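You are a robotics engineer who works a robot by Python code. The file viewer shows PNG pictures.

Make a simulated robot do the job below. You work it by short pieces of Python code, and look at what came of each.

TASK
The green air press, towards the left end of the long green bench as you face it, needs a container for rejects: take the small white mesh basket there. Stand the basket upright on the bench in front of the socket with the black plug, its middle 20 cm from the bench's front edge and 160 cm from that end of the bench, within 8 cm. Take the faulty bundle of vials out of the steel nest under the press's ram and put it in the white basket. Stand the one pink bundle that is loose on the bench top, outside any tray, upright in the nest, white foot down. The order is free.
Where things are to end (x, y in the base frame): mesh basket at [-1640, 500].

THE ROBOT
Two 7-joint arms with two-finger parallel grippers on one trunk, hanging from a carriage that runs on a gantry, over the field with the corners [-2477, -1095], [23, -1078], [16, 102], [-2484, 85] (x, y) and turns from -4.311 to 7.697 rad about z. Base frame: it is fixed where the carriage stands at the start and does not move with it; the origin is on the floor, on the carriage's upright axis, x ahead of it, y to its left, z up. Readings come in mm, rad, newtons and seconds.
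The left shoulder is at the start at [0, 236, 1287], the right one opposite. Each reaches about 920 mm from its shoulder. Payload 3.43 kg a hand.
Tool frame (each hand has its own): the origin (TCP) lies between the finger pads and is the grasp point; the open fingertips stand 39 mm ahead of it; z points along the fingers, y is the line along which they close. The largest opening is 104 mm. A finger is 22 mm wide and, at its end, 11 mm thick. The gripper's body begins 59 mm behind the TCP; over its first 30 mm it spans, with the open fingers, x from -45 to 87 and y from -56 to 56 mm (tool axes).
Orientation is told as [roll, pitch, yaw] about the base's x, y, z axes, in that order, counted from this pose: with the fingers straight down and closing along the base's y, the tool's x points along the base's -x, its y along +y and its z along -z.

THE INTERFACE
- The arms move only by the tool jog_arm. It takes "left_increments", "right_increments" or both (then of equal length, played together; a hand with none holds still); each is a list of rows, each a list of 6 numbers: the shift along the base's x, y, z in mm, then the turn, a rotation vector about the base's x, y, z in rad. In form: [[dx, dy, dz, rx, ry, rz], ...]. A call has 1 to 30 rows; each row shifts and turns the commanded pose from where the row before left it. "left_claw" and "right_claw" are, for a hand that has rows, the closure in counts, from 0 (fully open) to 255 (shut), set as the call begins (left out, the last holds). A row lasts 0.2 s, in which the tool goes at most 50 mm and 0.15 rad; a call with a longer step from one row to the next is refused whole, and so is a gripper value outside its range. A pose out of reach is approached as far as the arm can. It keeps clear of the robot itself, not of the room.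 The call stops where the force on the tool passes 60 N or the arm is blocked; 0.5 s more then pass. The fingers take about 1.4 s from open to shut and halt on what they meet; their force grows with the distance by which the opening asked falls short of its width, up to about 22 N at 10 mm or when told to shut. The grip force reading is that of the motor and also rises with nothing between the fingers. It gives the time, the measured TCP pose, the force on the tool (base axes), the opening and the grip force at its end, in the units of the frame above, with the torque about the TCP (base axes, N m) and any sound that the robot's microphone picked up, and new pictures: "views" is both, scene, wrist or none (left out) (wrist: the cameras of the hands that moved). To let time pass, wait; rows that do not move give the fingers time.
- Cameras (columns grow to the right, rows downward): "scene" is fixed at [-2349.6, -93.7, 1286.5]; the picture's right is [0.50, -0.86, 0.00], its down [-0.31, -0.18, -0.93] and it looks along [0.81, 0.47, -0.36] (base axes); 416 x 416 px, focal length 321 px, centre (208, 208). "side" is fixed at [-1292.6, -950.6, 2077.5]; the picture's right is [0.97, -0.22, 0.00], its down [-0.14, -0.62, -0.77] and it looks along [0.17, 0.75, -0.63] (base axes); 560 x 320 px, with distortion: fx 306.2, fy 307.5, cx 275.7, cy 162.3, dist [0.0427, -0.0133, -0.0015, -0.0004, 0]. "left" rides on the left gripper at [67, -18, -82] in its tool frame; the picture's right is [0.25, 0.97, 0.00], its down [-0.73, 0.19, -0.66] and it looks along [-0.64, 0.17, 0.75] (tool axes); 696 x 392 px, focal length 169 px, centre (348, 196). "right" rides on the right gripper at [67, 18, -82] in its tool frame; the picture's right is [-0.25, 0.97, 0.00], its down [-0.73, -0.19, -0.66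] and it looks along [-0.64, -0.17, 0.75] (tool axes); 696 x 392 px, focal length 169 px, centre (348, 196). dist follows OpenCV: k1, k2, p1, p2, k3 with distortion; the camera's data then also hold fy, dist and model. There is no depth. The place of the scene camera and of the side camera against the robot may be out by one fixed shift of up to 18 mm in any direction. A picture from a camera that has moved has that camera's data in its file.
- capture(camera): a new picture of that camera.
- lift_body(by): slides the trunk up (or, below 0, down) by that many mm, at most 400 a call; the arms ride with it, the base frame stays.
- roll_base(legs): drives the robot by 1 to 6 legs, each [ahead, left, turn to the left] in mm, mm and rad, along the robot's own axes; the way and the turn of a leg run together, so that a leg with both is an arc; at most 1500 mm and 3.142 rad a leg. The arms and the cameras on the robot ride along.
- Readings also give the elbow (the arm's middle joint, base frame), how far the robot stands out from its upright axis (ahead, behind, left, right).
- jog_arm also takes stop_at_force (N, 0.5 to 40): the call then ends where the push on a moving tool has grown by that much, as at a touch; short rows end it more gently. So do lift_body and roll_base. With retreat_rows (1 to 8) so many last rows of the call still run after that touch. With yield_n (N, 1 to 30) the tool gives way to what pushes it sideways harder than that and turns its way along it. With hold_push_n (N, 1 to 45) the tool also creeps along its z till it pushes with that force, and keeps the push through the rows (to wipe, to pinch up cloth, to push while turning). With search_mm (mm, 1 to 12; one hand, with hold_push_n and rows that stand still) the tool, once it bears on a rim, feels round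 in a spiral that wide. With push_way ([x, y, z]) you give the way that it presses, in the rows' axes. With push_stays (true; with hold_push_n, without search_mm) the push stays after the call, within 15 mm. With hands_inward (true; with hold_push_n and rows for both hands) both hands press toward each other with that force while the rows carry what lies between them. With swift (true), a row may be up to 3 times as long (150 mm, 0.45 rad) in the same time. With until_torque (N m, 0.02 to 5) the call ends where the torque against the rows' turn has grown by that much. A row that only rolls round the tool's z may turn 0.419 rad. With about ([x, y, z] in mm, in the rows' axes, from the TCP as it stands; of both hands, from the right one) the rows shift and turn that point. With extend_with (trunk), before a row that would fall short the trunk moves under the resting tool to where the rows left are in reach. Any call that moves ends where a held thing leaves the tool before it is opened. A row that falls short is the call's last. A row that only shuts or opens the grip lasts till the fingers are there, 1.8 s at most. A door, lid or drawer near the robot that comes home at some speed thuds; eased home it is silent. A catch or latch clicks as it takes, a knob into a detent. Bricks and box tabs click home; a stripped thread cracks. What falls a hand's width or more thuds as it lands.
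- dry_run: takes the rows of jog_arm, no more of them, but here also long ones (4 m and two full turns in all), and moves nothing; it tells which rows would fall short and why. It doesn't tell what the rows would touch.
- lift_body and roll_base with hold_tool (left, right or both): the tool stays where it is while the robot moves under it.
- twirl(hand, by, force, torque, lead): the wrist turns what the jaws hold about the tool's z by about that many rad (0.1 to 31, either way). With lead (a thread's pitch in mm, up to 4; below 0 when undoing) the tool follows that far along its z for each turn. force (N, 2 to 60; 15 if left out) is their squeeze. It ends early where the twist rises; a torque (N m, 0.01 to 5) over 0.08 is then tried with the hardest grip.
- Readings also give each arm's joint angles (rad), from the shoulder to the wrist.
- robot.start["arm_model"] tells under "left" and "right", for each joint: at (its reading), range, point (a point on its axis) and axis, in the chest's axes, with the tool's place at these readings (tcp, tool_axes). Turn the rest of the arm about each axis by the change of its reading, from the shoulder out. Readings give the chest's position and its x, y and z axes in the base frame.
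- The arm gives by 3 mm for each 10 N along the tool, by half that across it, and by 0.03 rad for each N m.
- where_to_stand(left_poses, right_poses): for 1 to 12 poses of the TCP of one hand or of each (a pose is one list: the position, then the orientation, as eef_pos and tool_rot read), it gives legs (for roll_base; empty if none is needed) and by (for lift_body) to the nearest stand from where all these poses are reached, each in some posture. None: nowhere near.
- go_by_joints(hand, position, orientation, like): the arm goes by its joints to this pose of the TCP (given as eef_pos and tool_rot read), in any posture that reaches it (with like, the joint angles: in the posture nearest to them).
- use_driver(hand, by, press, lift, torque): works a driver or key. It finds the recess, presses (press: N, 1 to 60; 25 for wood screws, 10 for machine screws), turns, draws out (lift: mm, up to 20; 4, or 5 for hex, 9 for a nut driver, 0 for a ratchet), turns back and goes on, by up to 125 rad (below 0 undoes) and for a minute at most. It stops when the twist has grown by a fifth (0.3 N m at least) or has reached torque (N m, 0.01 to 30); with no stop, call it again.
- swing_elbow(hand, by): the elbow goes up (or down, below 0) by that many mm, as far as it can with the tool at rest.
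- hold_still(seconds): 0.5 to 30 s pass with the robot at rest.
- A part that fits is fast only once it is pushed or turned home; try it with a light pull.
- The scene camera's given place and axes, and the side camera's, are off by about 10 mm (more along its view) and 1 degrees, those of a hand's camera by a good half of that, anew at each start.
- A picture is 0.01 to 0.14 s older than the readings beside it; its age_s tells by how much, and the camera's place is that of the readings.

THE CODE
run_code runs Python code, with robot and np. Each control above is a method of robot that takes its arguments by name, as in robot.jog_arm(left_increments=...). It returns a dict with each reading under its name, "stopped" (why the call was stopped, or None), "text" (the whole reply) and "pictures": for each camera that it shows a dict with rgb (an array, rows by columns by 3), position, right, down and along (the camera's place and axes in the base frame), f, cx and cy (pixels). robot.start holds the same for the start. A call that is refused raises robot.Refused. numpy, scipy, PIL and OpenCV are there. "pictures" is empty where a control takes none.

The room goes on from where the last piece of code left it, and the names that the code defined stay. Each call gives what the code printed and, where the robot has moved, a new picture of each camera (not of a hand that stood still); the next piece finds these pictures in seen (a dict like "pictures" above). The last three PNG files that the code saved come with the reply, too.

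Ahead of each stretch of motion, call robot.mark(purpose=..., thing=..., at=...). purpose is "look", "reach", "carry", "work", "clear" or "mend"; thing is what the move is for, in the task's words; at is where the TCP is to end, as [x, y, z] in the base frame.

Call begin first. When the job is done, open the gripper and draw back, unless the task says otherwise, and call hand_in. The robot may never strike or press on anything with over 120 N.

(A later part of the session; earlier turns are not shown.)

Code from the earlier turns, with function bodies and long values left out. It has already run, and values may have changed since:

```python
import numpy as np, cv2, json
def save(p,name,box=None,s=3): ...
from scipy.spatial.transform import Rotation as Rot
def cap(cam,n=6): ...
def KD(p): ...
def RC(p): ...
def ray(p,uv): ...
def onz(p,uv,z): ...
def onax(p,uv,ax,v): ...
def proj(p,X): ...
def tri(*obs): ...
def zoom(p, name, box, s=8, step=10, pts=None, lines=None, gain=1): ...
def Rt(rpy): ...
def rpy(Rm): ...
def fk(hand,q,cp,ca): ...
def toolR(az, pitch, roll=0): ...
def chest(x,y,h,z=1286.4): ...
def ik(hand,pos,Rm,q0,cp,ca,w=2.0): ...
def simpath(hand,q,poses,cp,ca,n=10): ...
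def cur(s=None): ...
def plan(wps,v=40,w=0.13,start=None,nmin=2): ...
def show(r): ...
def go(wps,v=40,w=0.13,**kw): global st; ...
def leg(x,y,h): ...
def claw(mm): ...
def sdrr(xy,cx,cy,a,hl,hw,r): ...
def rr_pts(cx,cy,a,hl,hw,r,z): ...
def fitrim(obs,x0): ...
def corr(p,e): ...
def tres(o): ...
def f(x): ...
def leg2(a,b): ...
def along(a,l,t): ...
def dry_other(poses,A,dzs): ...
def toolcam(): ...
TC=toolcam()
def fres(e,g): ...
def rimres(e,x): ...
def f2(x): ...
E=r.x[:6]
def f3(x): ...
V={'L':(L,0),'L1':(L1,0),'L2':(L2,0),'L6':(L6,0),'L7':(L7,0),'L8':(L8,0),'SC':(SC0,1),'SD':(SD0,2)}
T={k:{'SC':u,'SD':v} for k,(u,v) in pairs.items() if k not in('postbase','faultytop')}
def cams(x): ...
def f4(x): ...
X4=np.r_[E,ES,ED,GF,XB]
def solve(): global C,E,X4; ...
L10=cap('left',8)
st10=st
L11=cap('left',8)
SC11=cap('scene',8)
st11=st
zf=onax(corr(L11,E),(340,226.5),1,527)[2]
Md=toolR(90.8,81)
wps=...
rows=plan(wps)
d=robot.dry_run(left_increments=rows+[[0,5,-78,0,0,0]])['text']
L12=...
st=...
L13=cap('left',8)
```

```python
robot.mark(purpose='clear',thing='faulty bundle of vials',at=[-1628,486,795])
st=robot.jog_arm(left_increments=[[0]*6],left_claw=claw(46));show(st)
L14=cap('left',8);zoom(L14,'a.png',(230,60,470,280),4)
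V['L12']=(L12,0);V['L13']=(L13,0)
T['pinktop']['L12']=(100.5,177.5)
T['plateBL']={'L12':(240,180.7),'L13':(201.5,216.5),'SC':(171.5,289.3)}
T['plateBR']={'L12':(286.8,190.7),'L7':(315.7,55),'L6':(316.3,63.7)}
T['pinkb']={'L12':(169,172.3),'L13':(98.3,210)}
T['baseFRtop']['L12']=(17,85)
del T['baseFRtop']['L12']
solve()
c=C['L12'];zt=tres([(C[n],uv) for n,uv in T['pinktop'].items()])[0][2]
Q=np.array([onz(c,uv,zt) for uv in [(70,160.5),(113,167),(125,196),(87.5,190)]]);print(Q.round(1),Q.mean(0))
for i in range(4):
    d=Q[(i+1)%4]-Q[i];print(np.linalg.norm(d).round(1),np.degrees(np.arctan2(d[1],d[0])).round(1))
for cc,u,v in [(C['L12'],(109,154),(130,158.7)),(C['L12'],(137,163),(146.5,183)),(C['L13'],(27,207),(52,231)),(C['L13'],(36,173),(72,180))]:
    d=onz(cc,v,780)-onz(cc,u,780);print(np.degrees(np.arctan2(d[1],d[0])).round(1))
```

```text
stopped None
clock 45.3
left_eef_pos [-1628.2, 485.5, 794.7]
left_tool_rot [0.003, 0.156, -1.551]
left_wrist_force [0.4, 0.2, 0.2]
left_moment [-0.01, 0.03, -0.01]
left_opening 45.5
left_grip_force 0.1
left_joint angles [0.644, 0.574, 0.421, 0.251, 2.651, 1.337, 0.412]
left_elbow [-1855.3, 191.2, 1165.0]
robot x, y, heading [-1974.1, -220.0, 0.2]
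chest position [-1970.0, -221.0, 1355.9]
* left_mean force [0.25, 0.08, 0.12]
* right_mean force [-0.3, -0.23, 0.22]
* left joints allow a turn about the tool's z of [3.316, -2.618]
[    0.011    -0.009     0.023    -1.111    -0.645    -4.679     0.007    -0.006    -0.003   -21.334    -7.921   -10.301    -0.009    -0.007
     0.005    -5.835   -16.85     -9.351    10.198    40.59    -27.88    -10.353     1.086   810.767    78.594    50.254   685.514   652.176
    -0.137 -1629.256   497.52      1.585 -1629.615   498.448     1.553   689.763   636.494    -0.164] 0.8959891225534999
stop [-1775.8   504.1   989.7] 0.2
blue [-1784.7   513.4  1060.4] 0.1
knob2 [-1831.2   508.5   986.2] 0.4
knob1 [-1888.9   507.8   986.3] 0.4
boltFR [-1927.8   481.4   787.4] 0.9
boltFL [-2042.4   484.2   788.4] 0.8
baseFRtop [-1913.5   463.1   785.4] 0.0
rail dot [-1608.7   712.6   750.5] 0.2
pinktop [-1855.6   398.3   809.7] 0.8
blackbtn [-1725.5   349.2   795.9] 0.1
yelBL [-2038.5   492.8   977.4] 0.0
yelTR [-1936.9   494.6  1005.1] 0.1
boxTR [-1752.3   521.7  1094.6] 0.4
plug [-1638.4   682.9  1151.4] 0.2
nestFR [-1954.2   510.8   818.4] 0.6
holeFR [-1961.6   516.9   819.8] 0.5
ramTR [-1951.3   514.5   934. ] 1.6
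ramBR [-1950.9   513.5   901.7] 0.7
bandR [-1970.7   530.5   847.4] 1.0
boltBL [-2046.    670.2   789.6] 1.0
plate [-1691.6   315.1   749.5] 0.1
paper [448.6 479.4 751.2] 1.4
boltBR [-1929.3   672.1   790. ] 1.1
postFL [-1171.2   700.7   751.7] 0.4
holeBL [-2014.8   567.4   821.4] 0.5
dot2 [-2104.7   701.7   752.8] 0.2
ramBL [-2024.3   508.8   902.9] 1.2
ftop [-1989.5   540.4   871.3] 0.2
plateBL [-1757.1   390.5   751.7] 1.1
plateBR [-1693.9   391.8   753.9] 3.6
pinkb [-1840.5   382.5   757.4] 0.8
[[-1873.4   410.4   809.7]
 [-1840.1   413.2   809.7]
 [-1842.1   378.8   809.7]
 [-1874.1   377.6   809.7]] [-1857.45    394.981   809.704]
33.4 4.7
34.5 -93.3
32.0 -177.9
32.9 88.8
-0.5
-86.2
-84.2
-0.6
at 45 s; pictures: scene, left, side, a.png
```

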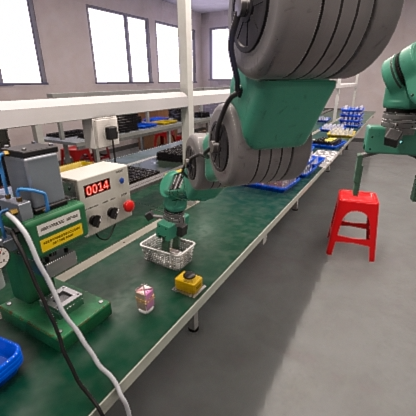

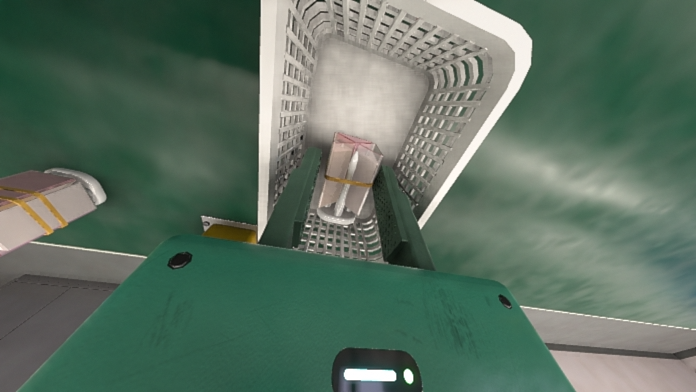

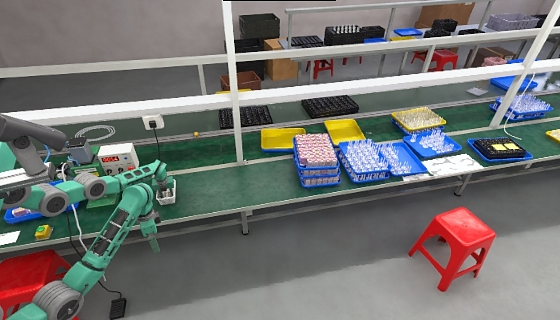

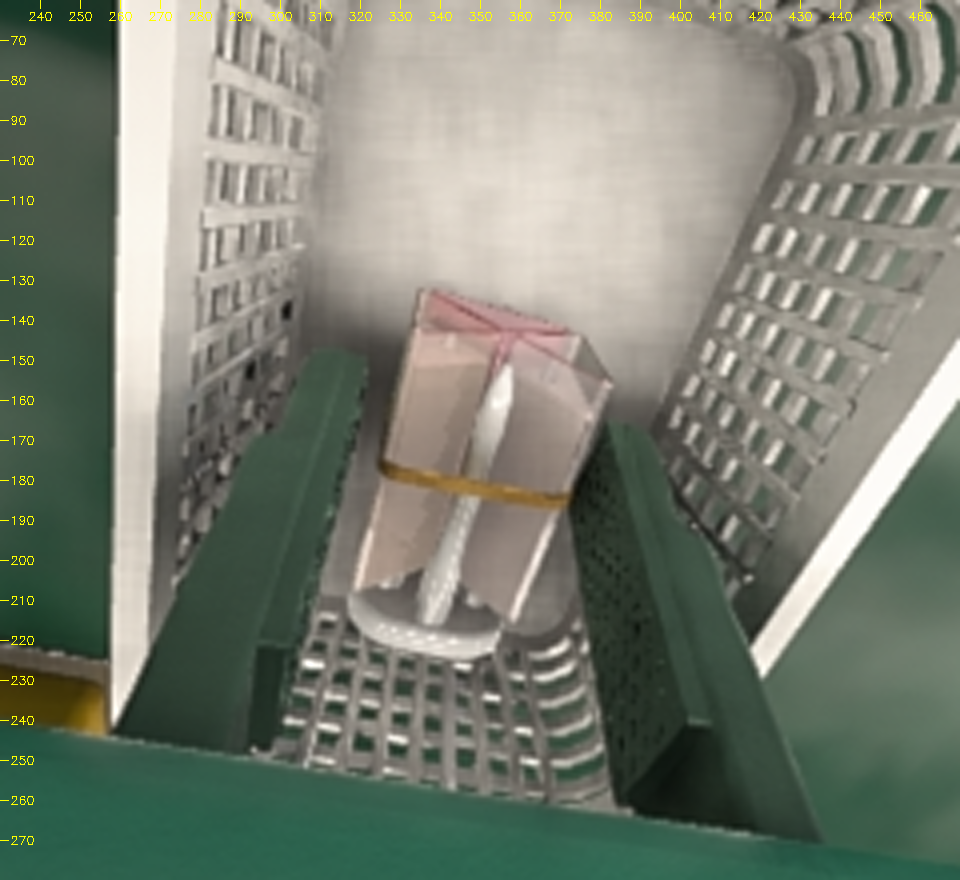

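```python
robot.mark(purpose='clear',thing='faulty bundle of vials',at=[-1629,476,858])
go([((-1629,476,858),None)],v=35)
Mk=toolR(91,11)
wps=[((-1720,395,885),toolR(91,50)),((-1828,330,850),toolR(91,18)),((-1856,325,806),Mk)]
rows=plan(wps);d=robot.dry_run(left_increments=rows+[[0,56,-9,0,0,0]])['text'];print(len(rows),d)
if d.startswith('every') and st['stopped'] is None:
    robot.mark(purpose='reach',thing='loose pink bundle',at=[-1856,325,806])
    go(wps,left_claw=claw(64))
    L15=cap('left',10);st15=st
    zoom(L15,'a.png',(270,70,430,200),8)
```

```text
stopped None
clock 47.3
left_eef_pos [-1630.7, 474.2, 858.9]
left_tool_rot [0.003, 0.156, -1.551]
left_wrist_force [0.9, 0.5, 0.6]
left_moment [0.05, 0.01, 0.05]
left_opening 45.5
left_grip_force 0.0
left_joint angles [0.634, 0.328, 0.689, 0.442, 2.555, 1.607, 0.295]
left_elbow [-1878.9, 166.3, 1150.1]
robot x, y, heading [-1974.1, -220.0, 0.2]
chest position [-1970.1, -221.2, 1355.5]
* left joints allow a turn about the tool's z of [3.316, -2.793]
12 every row is in reach
stopped None
clock 50.0
left_eef_pos [-1855.6, 326.7, 806.5]
left_tool_rot [-0.017, 1.38, -1.575]
left_wrist_force [0.2, -0.8, -0.3]
left_moment [-0.03, 0.01, 0.01]
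left_opening 63.4
left_grip_force 0.1
left_joint angles [0.363, -0.756, 0.545, 1.246, 1.133, 1.175, 1.761]
left_elbow [-2110.8, -49.0, 1070.2]
robot x, y, heading [-1974.1, -220.0, 0.2]
chest position [-1970.1, -221.2, 1355.5]
* left joints allow a turn about the tool's z of [5.061, -1.222]
at 50 s; pictures: scene, left, side, a.png
```

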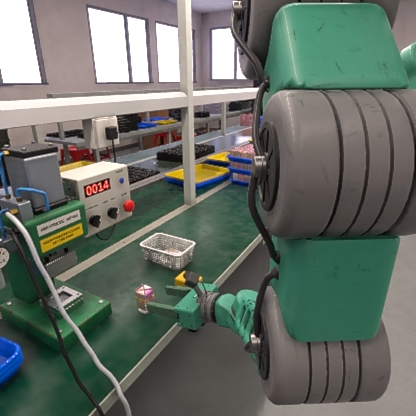

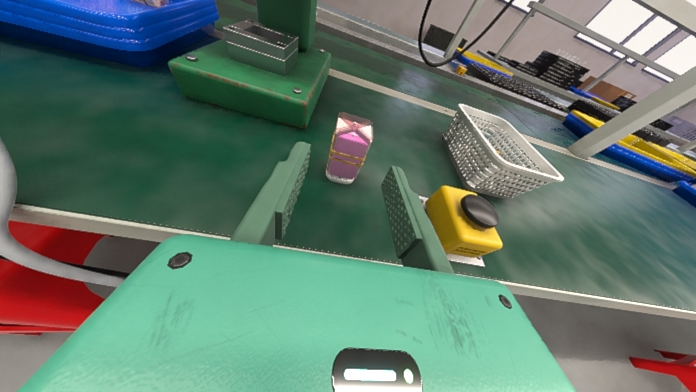

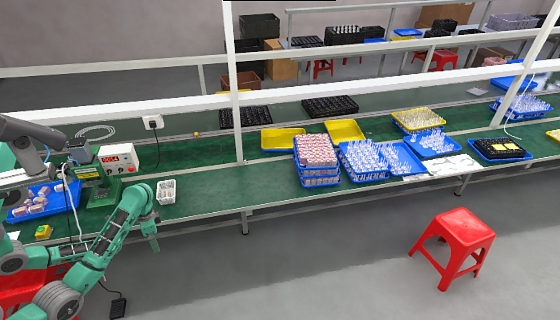

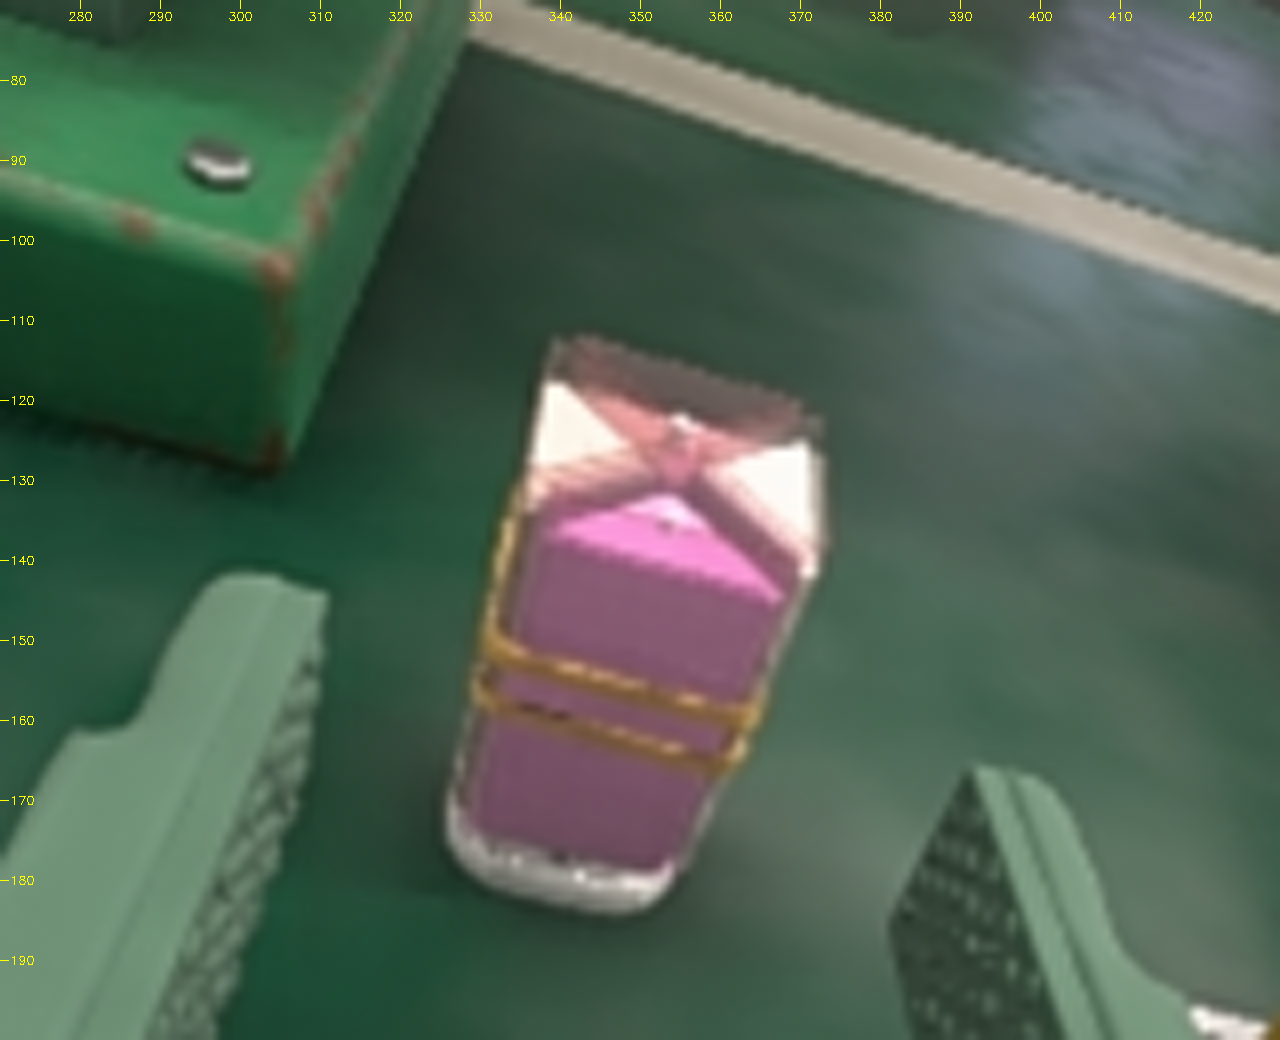

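```python
V['L15']=(L15,0)
T['pinktop']['L15']=(354.3,127.3);T['boltFR']['L15']=(297.2,89.8);T['boltFL']['L15']=(191.5,58.5)
solve()
c=C['L15'];zt=tres([(C[n],uv) for n,uv in T['pinktop'].items()])[0][2]
Q=np.array([onz(c,uv,zt) for uv in [(339.3,111.3),(373,121.7),(371.5,145.5),(334.7,136.3)]]);print(Q.round(1),Q.mean(0))
for u,v in [((335,152.3),(361,159.7)),((333,158),(358,165))]:
    d=onz(c,v,780)-onz(c,u,780);print(np.degrees(np.arctan2(d[1],d[0])).round(1))
print('foot front',onz(c,(340,183),750))
print('edge',[onz(c,uv,750).round() for uv in [(20,205),(160,224),(500,281),(690,309)]])
c9=C['L9'];zn=tres([(C[n],uv) for n,uv in T['holeFR'].items()])[0][2]
Hs=np.array([onz(c9,uv,zn) for uv in [(370.7,237.4),(300.7,225.2),(314,175.2)]]);print(Hs,(Hs[0]+Hs[2])/2)
```

```text
[    0.01     -0.008     0.023    -0.98     -0.002    -5.868     0.004    -0.006    -0.004   -21.196    -5.361   -10.542    -0.009    -0.005
     0.006    -3.801   -17.021   -13.535    10.236    39.98    -28.918   -10.343     1.27    811.254    78.901    50.503   685.562   652.211
    -0.137 -1629.271   497.402     1.584 -1629.378   499.01      1.552   690.427   636.131    -0.164] 0.9306469677624666
stop [-1778.    501.2   991. ] 0.2
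blue [-1786.9   510.6  1061.5] 0.0
knob2 [-1833.4   505.3   987.6] 0.4
knob1 [-1891.1   504.4   987.8] 0.3
boltFR [-1929.7   477.6   790.8] 1.3
boltFL [-2044.8   478.9   790.6] 1.7
baseFRtop [-1915.6   459.6   787.7] 0.1
rail dot [-1610.6   708.9   753.3] 0.2
pinktop [-1857.9   396.7   810.6] 1.5
blackbtn [-1727.5   347.    797.1] 0.3
yelBL [-2040.6   488.7   979.2] 0.1
yelTR [-1939.1   491.1  1006.6] 0.0
boxTR [-1754.5   519.   1095.6] 0.5
plug [-1640.5   679.8  1152.8] 0.3
nestFR [-1954.4   509.7   819. ] 0.6
holeFR [-1961.8   515.7   820.4] 0.5
ramTR [-1951.6   513.    934.5] 1.7
ramBR [-1951.2   512.1   902.3] 0.6
bandR [-1970.9   529.4   847.9] 1.0
boltBL [-2046.2   668.2   790.8] 1.0
plate [-1692.    314.4   750. ] 0.1
paper [448.  479.3 752.1] 1.4
boltBR [-1930.9   666.7   793.1] 0.9
postFL [-1164.9   703.4   750.6] 0.5
holeBL [-2015.    566.    822.1] 0.5
dot2 [-2105.1   700.3   753.5] 0.3
ramBL [-2024.3   507.6   903.5] 1.4
ftop [-1989.7   538.9   872. ] 0.3
plateBL [-1757.7   389.9   752.4] 1.1
plateBR [-1694.3   391.5   754.5] 3.4
pinkb [-1840.8   382.6   758.9] 0.8
[[-1875.    419.1   810.6]
 [-1840.2   419.3   810.6]
 [-1842.3   378.7   810.6]
 [-1874.3   376.9   810.6]] [-1857.941   398.507   810.64 ]
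-1.3
-1.4
foot front [-1856.264   383.411   750.   ]
edge [array([-2058.,   301.,   750.]), array([-1982.,   304.,   750.]), array([-1680.,   304.,   750.]), array([-1363.,   309.,   750.])]
[[-1961.315   515.762   820.436]
 [-2014.375   515.215   820.436]
 [-2014.622   567.858   820.436]] [-1987.969   541.81    820.436]
at 50 s; pictures: none, as the robot has not moved
```

```python
Mk=toolR(90,11)
robot.mark(purpose='reach',thing='loose pink bundle',at=[-1857,384,796])
go([((-1857,384,796.5),Mk)],v=22)
if st['stopped'] is None and np.linalg.norm(st['left_wrist_force'])<4:
    st=robot.jog_arm(left_increments=[[0]*6],left_claw=claw(26));show(st)
L16=cap('left',12);st16=st
zoom(L16,'a.png',(290,125,410,255),9,gain=1.2)
zoom(L10,'b.png',(290,125,410,255),9,gain=1.2)
```

```text
stopped None
clock 51.6
left_eef_pos [-1857.8, 384.3, 795.8]
left_tool_rot [-0.02, 1.376, -1.584]
left_wrist_force [0.1, -0.9, -0.4]
left_moment [0.01, -0.02, 0.02]
left_opening 63.4
left_grip_force 0.1
left_joint angles [0.583, -0.627, 0.51, 1.161, 1.07, 0.941, 1.866]
left_elbow [-2071.2, -42.3, 1059.8]
robot x, y, heading [-1974.2, -220.0, 0.2]
chest position [-1970.1, -221.1, 1355.5]
* left joints allow a turn about the tool's z of [5.061, -1.047]
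stopped None
clock 52.7
left_eef_pos [-1857.8, 384.2, 795.7]
left_tool_rot [-0.02, 1.376, -1.584]
left_wrist_force [-1.3, 0.1, -0.3]
left_moment [0.01, 0.0, -0.02]
left_opening 35.5
left_grip_force 19.2
left_joint angles [0.583, -0.627, 0.51, 1.161, 1.07, 0.941, 1.868]
left_elbow [-2071.2, -42.3, 1059.8]
robot x, y, heading [-1974.1, -220.0, 0.2]
chest position [-1970.1, -221.1, 1355.5]
* left_mean force [-0.09, -0.21, 0.06]
* right_mean force [-0.04, -0.11, 0.12]
* left joints allow a turn about the tool's z of [5.061, -1.047]
at 53 s; pictures: scene, left, side, a.png, b.png
```

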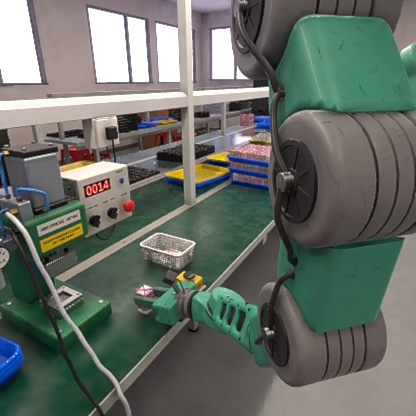

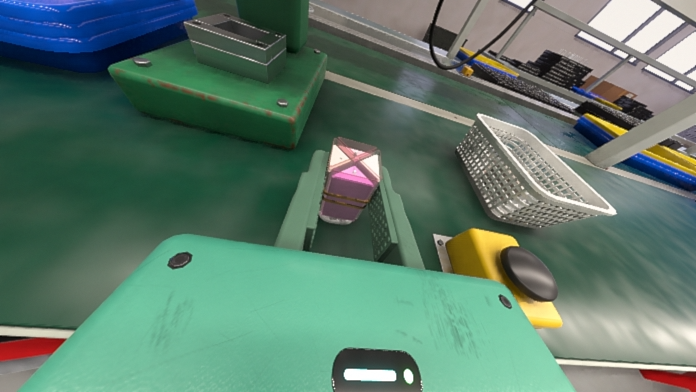

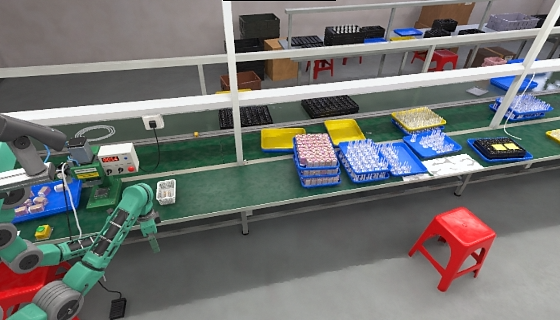

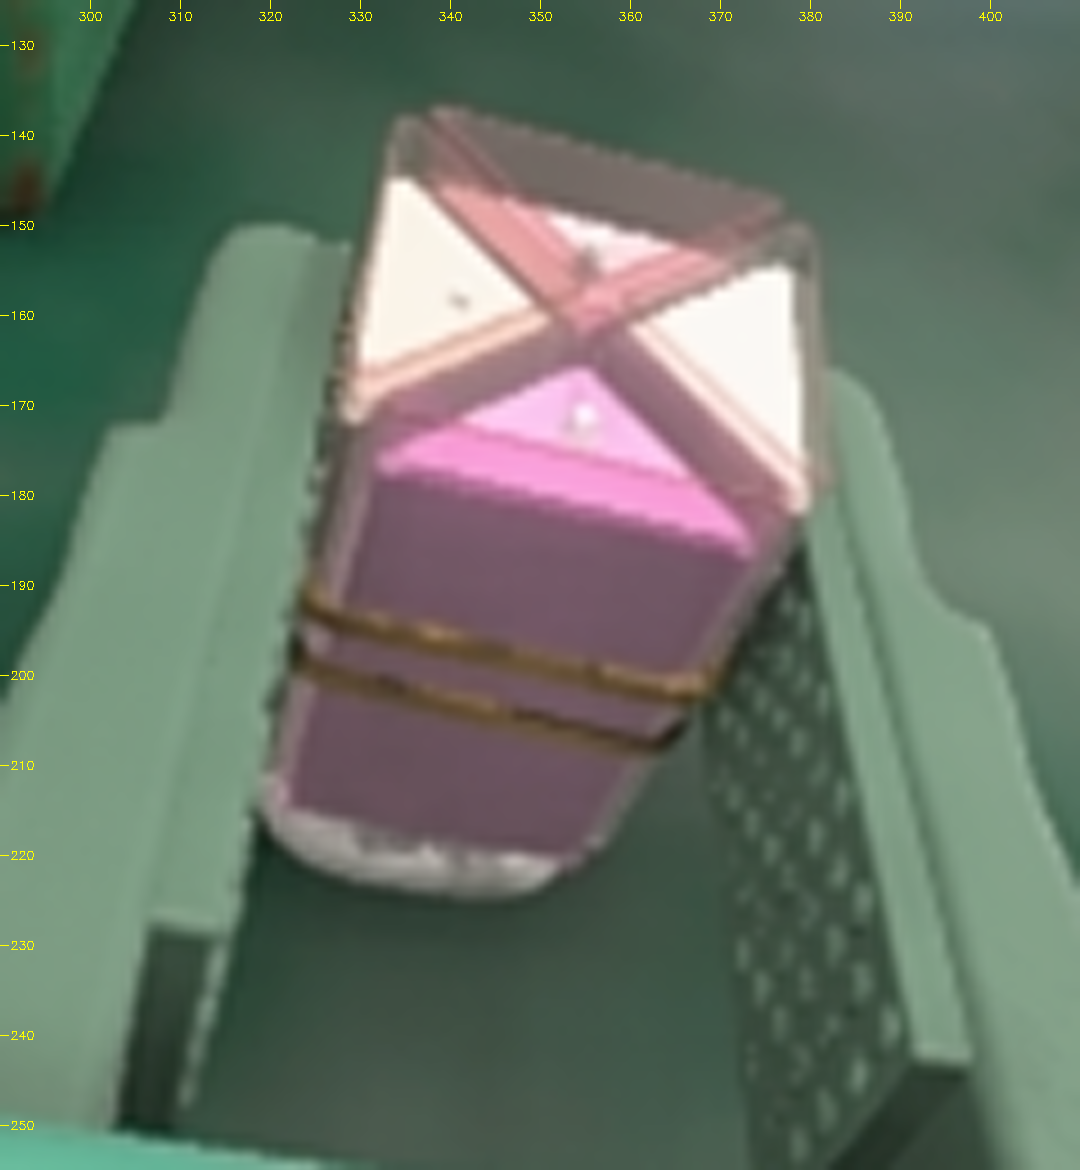

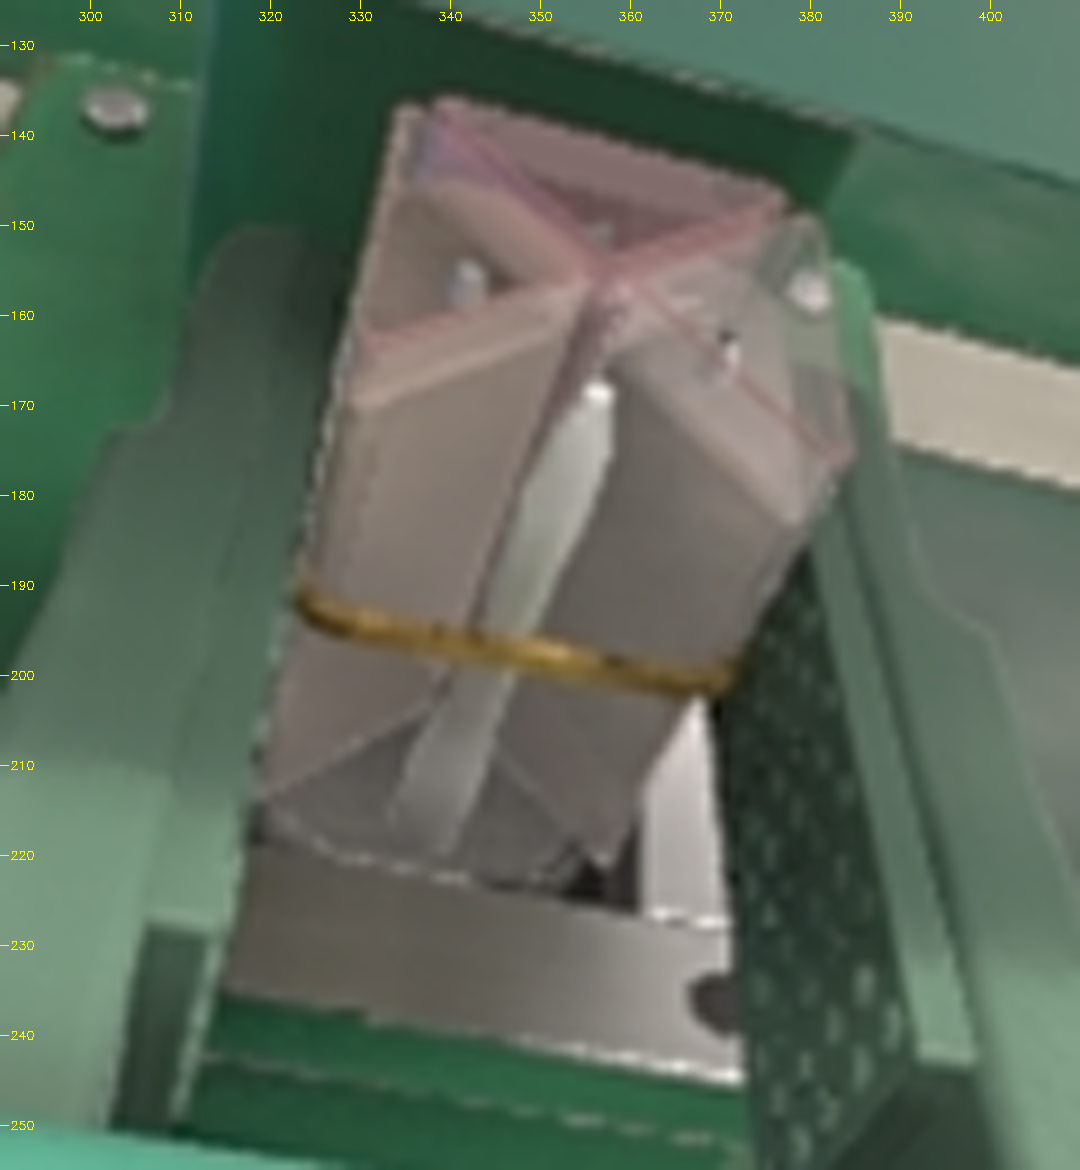

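```python
tc=corr(TC,E)
def inhand(M,uv,dz):
    o,d=ray(tc,uv);o=M@o;d=M@d;return o+d*(dz-o[2])/d[2]
p10,M10=cur(st10);p16,M16=cur(st16)
for dzf in (-38.5,-40.5):
    print('faulty',dzf,inhand(M10,(340,226.7),dzf),inhand(M10,(357,155.5),dzf+60),'w',np.linalg.norm(inhand(M10,(334,136.5),dzf+60)-inhand(M10,(385,176),dzf+60)))
print('pink',inhand(M16,(340,224.4),-45.5),inhand(M16,(355.7,157.3),14.5),'w',np.linalg.norm(inhand(M16,(334,138),14.5)-inhand(M16,(382.7,178),14.5)))
print(Rot.from_matrix(M16@toolR(90,11).T).as_rotvec(),Rot.from_matrix(M10@toolR(90,8).T).as_rotvec())
Mi=Rot.from_euler('z',0.007).as_matrix()@M16
wps=[((-1863,386,835),M16),((-1935,410,874),Mi),((-1986,465,876),Mi)]
rows=plan(wps,v=35);d=robot.dry_run(left_increments=rows+[[-1,65,0,0,0,0],[0,0,-20,0,0,0]])['text'];print(len(rows),d)
if d.startswith('every'):
    robot.mark(purpose='carry',thing='loose pink bundle',at=[-1987,530,857])
    go(wps,v=35)
    L17=cap('left',12);SC17=cap('scene',10);st17=st
    zoom(L17,'a.png',(270,70,430,240),7,gain=1.2)
    zoom(SC17,'b.png',(10,220,150,360),8,gain=1.3)
```

```text
faulty -38.5 [  3.523  -4.196 -38.5  ] [-1.588 12.398 21.5  ] w 43.36238141322144
faulty -40.5 [  3.893  -3.003 -40.5  ] [-1.02 15.32 19.5 ] w 44.79341574970869
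pink [  4.489  -0.397 -45.5  ] [-0.593 19.483 14.5  ] w 45.35080657972217
[-0.003  0.004  0.006] [0.002 0.001 0.014]
8 every row is in reach
stopped None
clock 54.9
left_eef_pos [-1985.7, 462.6, 876.6]
left_tool_rot [0.023, 1.375, -1.536]
left_wrist_force [-0.3, -1.3, -0.5]
left_moment [-0.01, 0.02, 0.0]
left_opening 35.5
left_grip_force 18.9
left_joint angles [1.22, -0.705, 0.487, 1.484, 0.927, 0.22, 2.149]
left_elbow [-2034.7, -91.1, 1068.3]
robot x, y, heading [-1974.2, -220.0, 0.2]
chest position [-1970.1, -221.2, 1355.5]
* left joints allow a turn about the tool's z of [5.585, -1.047]
at 55 s; pictures: scene, left, side, a.png, b.png
```

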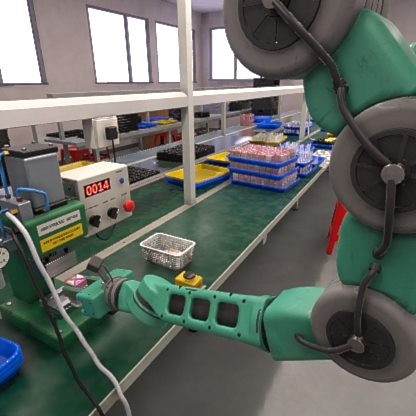

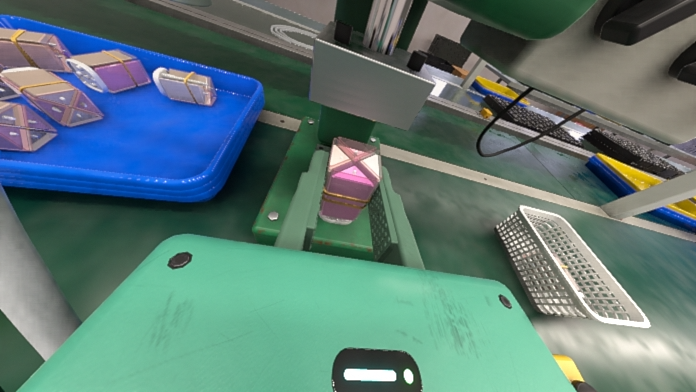

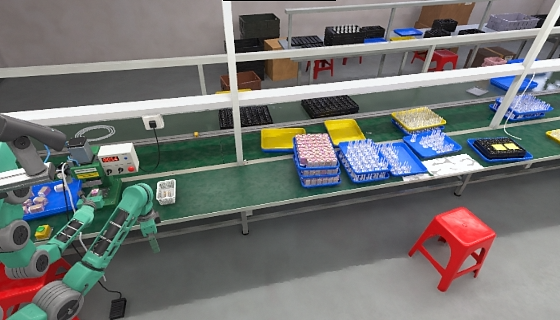

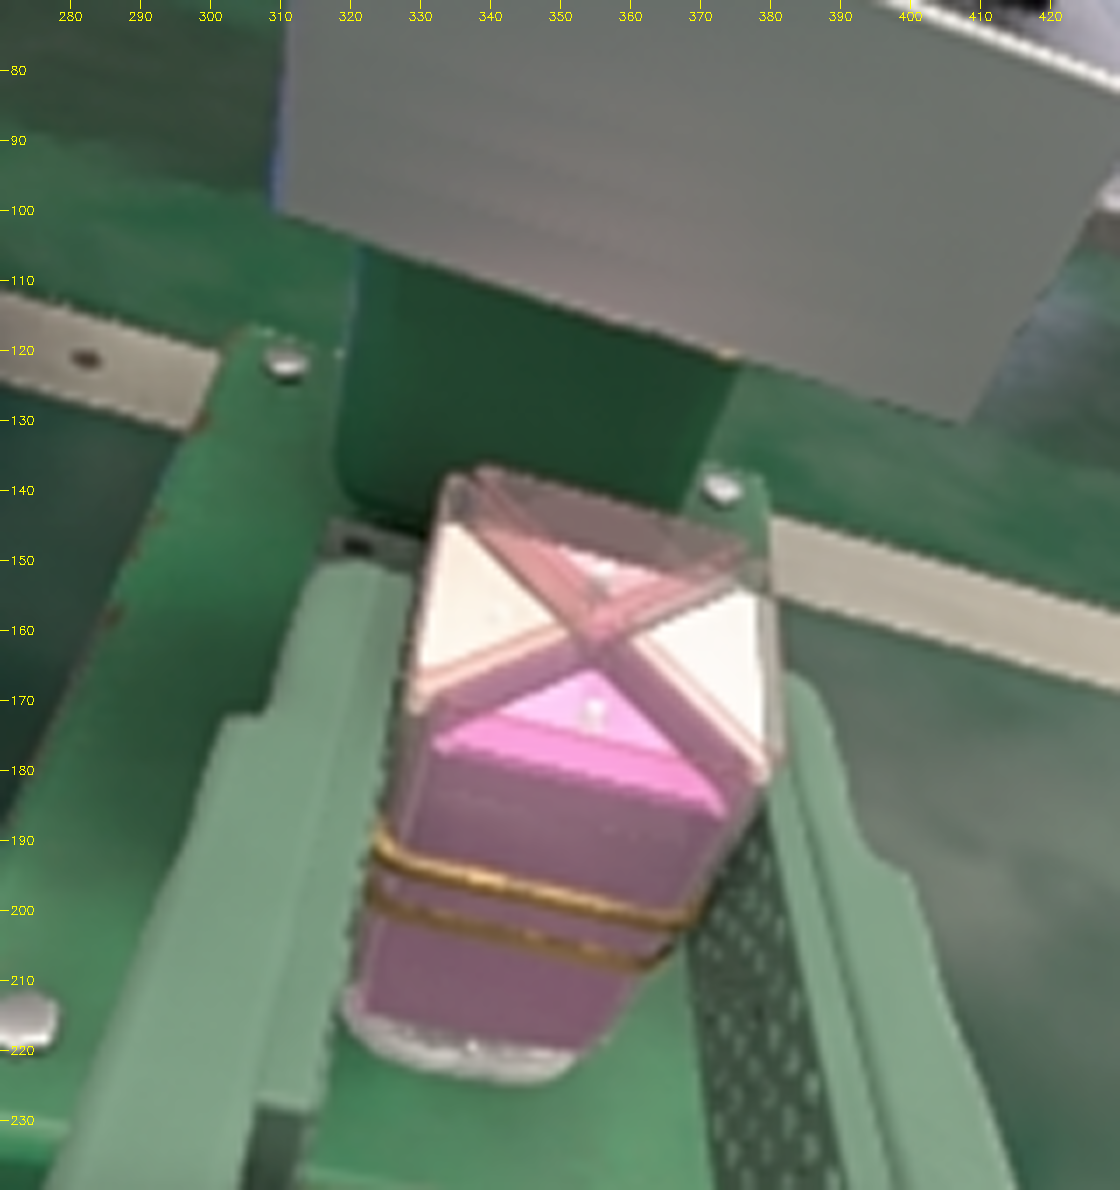

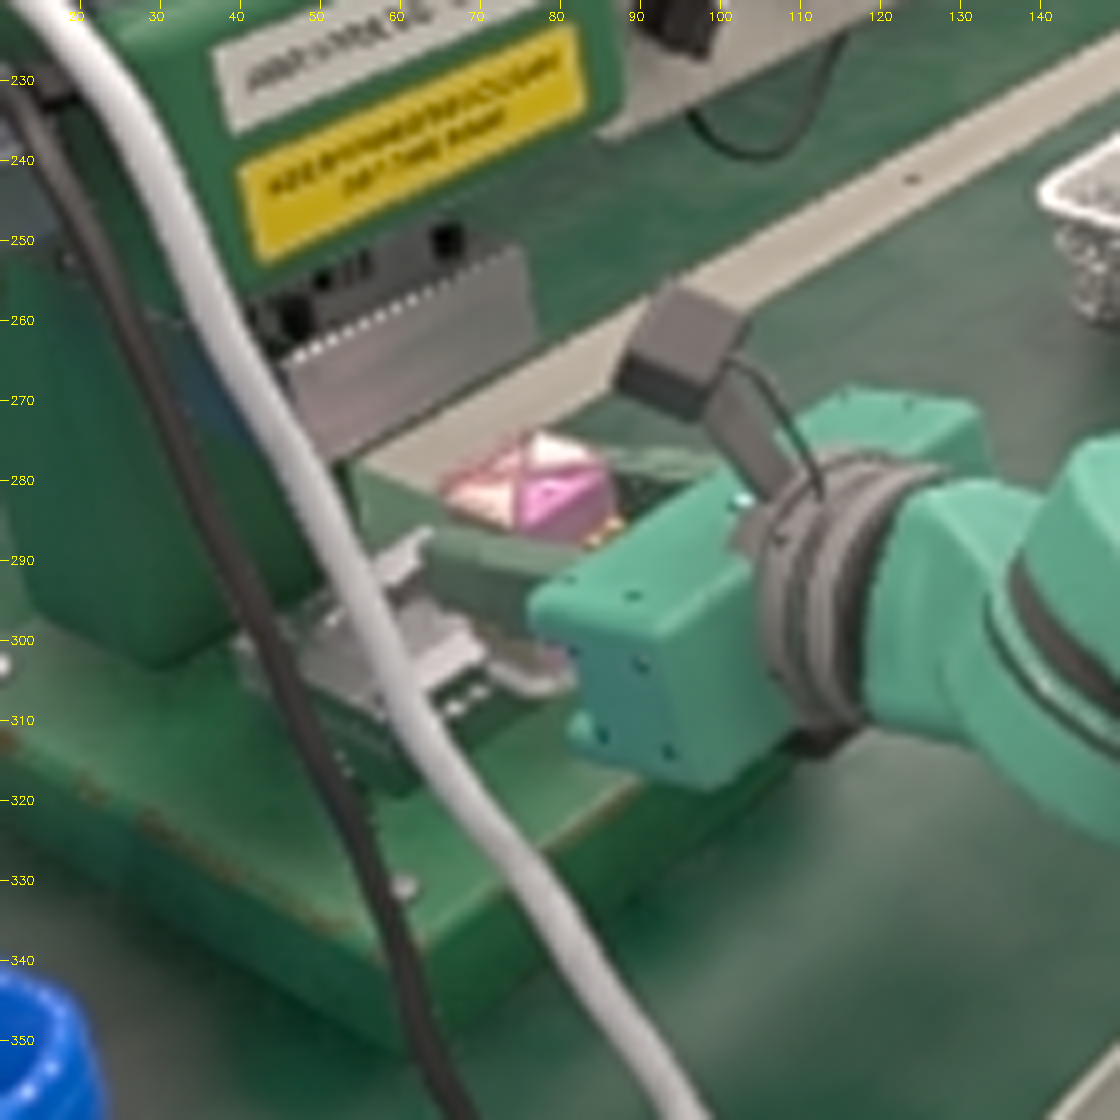

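```python
robot.mark(purpose='carry',thing='loose pink bundle',at=[-1987.2,526.8,855])
go([((-1987,505,875.5),Mi),((-1987.2,526.8,872),Mi)],v=18)
L18=cap('left',12);st18=st
zoom(L18,'a.png',(290,150,410,270),9,gain=1.4)
zoom(L11,'b.png',(290,150,410,270),9,gain=1.4)
```

```text
stopped None
clock 56.4
left_eef_pos [-1986.4, 528.3, 869.9]
left_tool_rot [-0.045, 1.381, -1.602]
left_wrist_force [-0.2, 0.7, -0.8]
left_moment [0.0, 0.0, 0.03]
left_opening 35.5
left_grip_force 20.0
left_joint angles [1.253, -0.496, 0.476, 1.314, 0.941, 0.176, 2.133]
left_elbow [-2020.7, -30.1, 1046.9]
robot x, y, heading [-1974.2, -220.0, 0.2]
chest position [-1970.1, -221.2, 1355.5]
* left joints allow a turn about the tool's z of [5.76, -1.222]
at 56 s; pictures: scene, left, side, a.png, b.png
```

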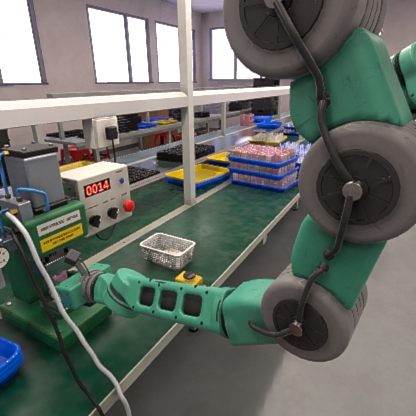

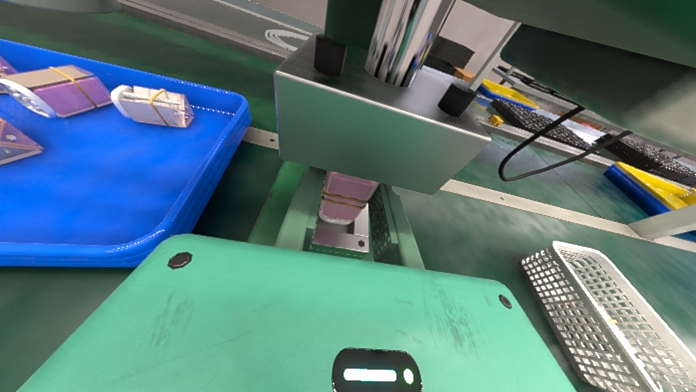

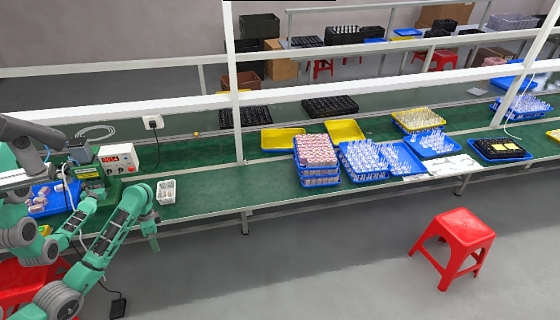

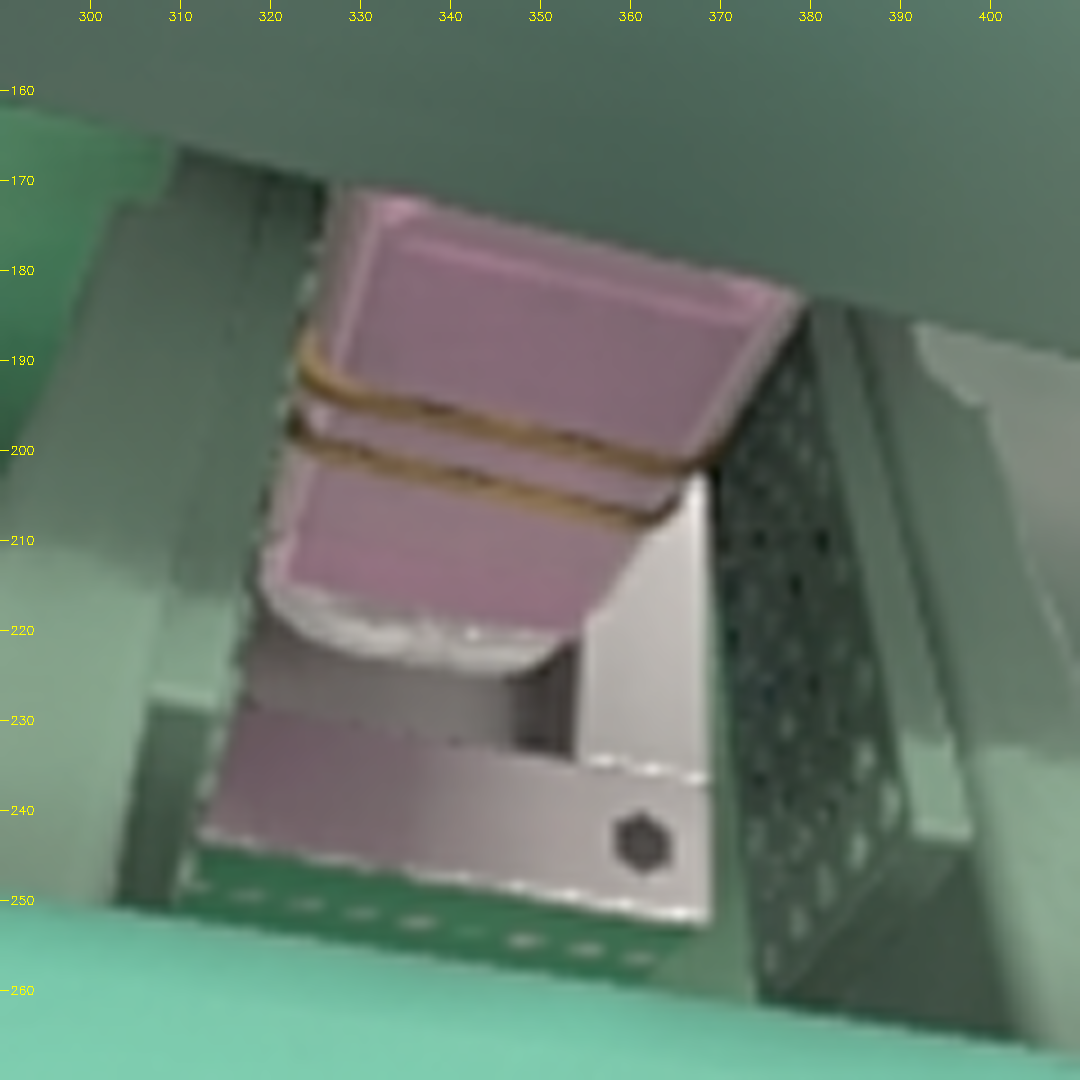

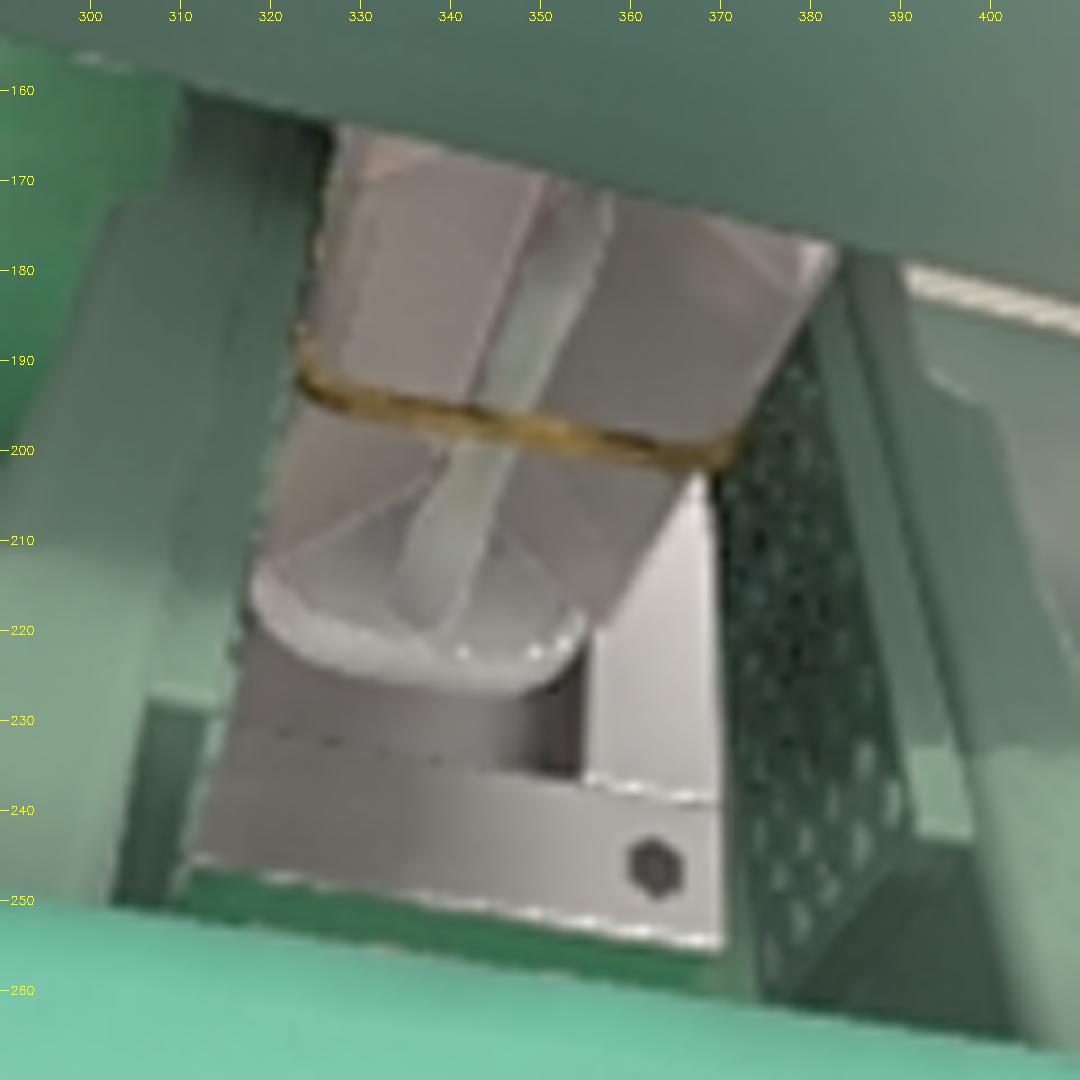

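```python
for s,uvf,dz,uvp,uvh in ((st11,(340,226.7),-40.3,(355.2,236.6),(362.8,246.4)),(st18,(340,224.4),-45,(354,234.2),(361.3,243.5))):
    p,M=cur(s)
    foot=inhand(M,uvf,dz);pk=inhand(M,uvp,820.4-p[2]);hl=inhand(M,uvh,820.4-p[2])
    ctr=M@np.array([-40,0,22.])
    print('foot',foot.round(1),'pocket FR',pk.round(1),'front gap',(foot[1]-pk[1]).round(1),'centre to right wall',(pk[0]-ctr[0]).round(1),'hole',(hl+p).round(1),Rot.from_matrix(M@Mi.T).as_rotvec())
print([onz(C['L9'],uv,820.4).round(1) for uv in [(313.7,219),(361.7,227),(321.5,182)]])
```

```text
foot [  3.9  -3.1 -40.3] pocket FR [ 20.   -5.  -48.7] front gap 1.9 centre to right wall 20.2 hole [-1959.3   516.7   820.4] [ 0.057 -0.002  0.   ]
foot [  4.2  -0.4 -45. ] pocket FR [ 18.7  -5.  -49.5] front gap 4.5 centre to right wall 19.2 hole [-1960.6   515.9   820.4] [ 0.005  0.005 -0.   ]
[array([-2006.4,   522.3,   820.4]), array([-1968.6,   523.4,   820.4]), array([-2006.7,   561.6,   820.4])]
at 56 s; pictures: none, as the robot has not moved
```

```python
robot.mark(purpose='carry',thing='loose pink bundle',at=[-1986.6,526.8,855])
rows=[[-0.1,-0.9,-2,0,0,0],[-0.1,-0.6,-2,0,0,0]]+[[0,0,-2,0,0,0]]*8
st=robot.jog_arm(left_increments=rows,stop_at_force=3);show(st)
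L19=cap('left',12);SC19=cap('scene',10);st19=st
zoom(L19,'a.png',(290,125,410,255),9,gain=1.3)
zoom(SC19,'b.png',(10,220,150,360),8,gain=1.3)
```

```text
stopped stopped in row 10 (left hand): the force on the tool changed by as much as was asked; the commanded pose now lies on the row's line, as far along as the tool got
clock 59.2
left_eef_pos [-1986.5, 528.1, 853.9]
left_tool_rot [-0.04, 1.381, -1.598]
left_wrist_force [0.1, 1.4, -0.2]
left_moment [0.03, 0.03, 0.01]
left_opening 35.5
left_grip_force 19.3
left_joint angles [1.255, -0.41, 0.333, 1.344, 0.796, 0.194, 2.272]
left_elbow [-2022.2, -30.9, 1041.6]
robot x, y, heading [-1974.1, -220.0, 0.2]
chest position [-1970.0, -221.1, 1355.5]
* left joints allow a turn about the tool's z of [5.76, -0.873]
* stopped in row 10 (left hand) the force on the tool changed by as much as was asked; the commanded pose now lies on the row's line, as far along as the tool got
at 59 s; pictures: scene, left, side, a.png, b.png
```

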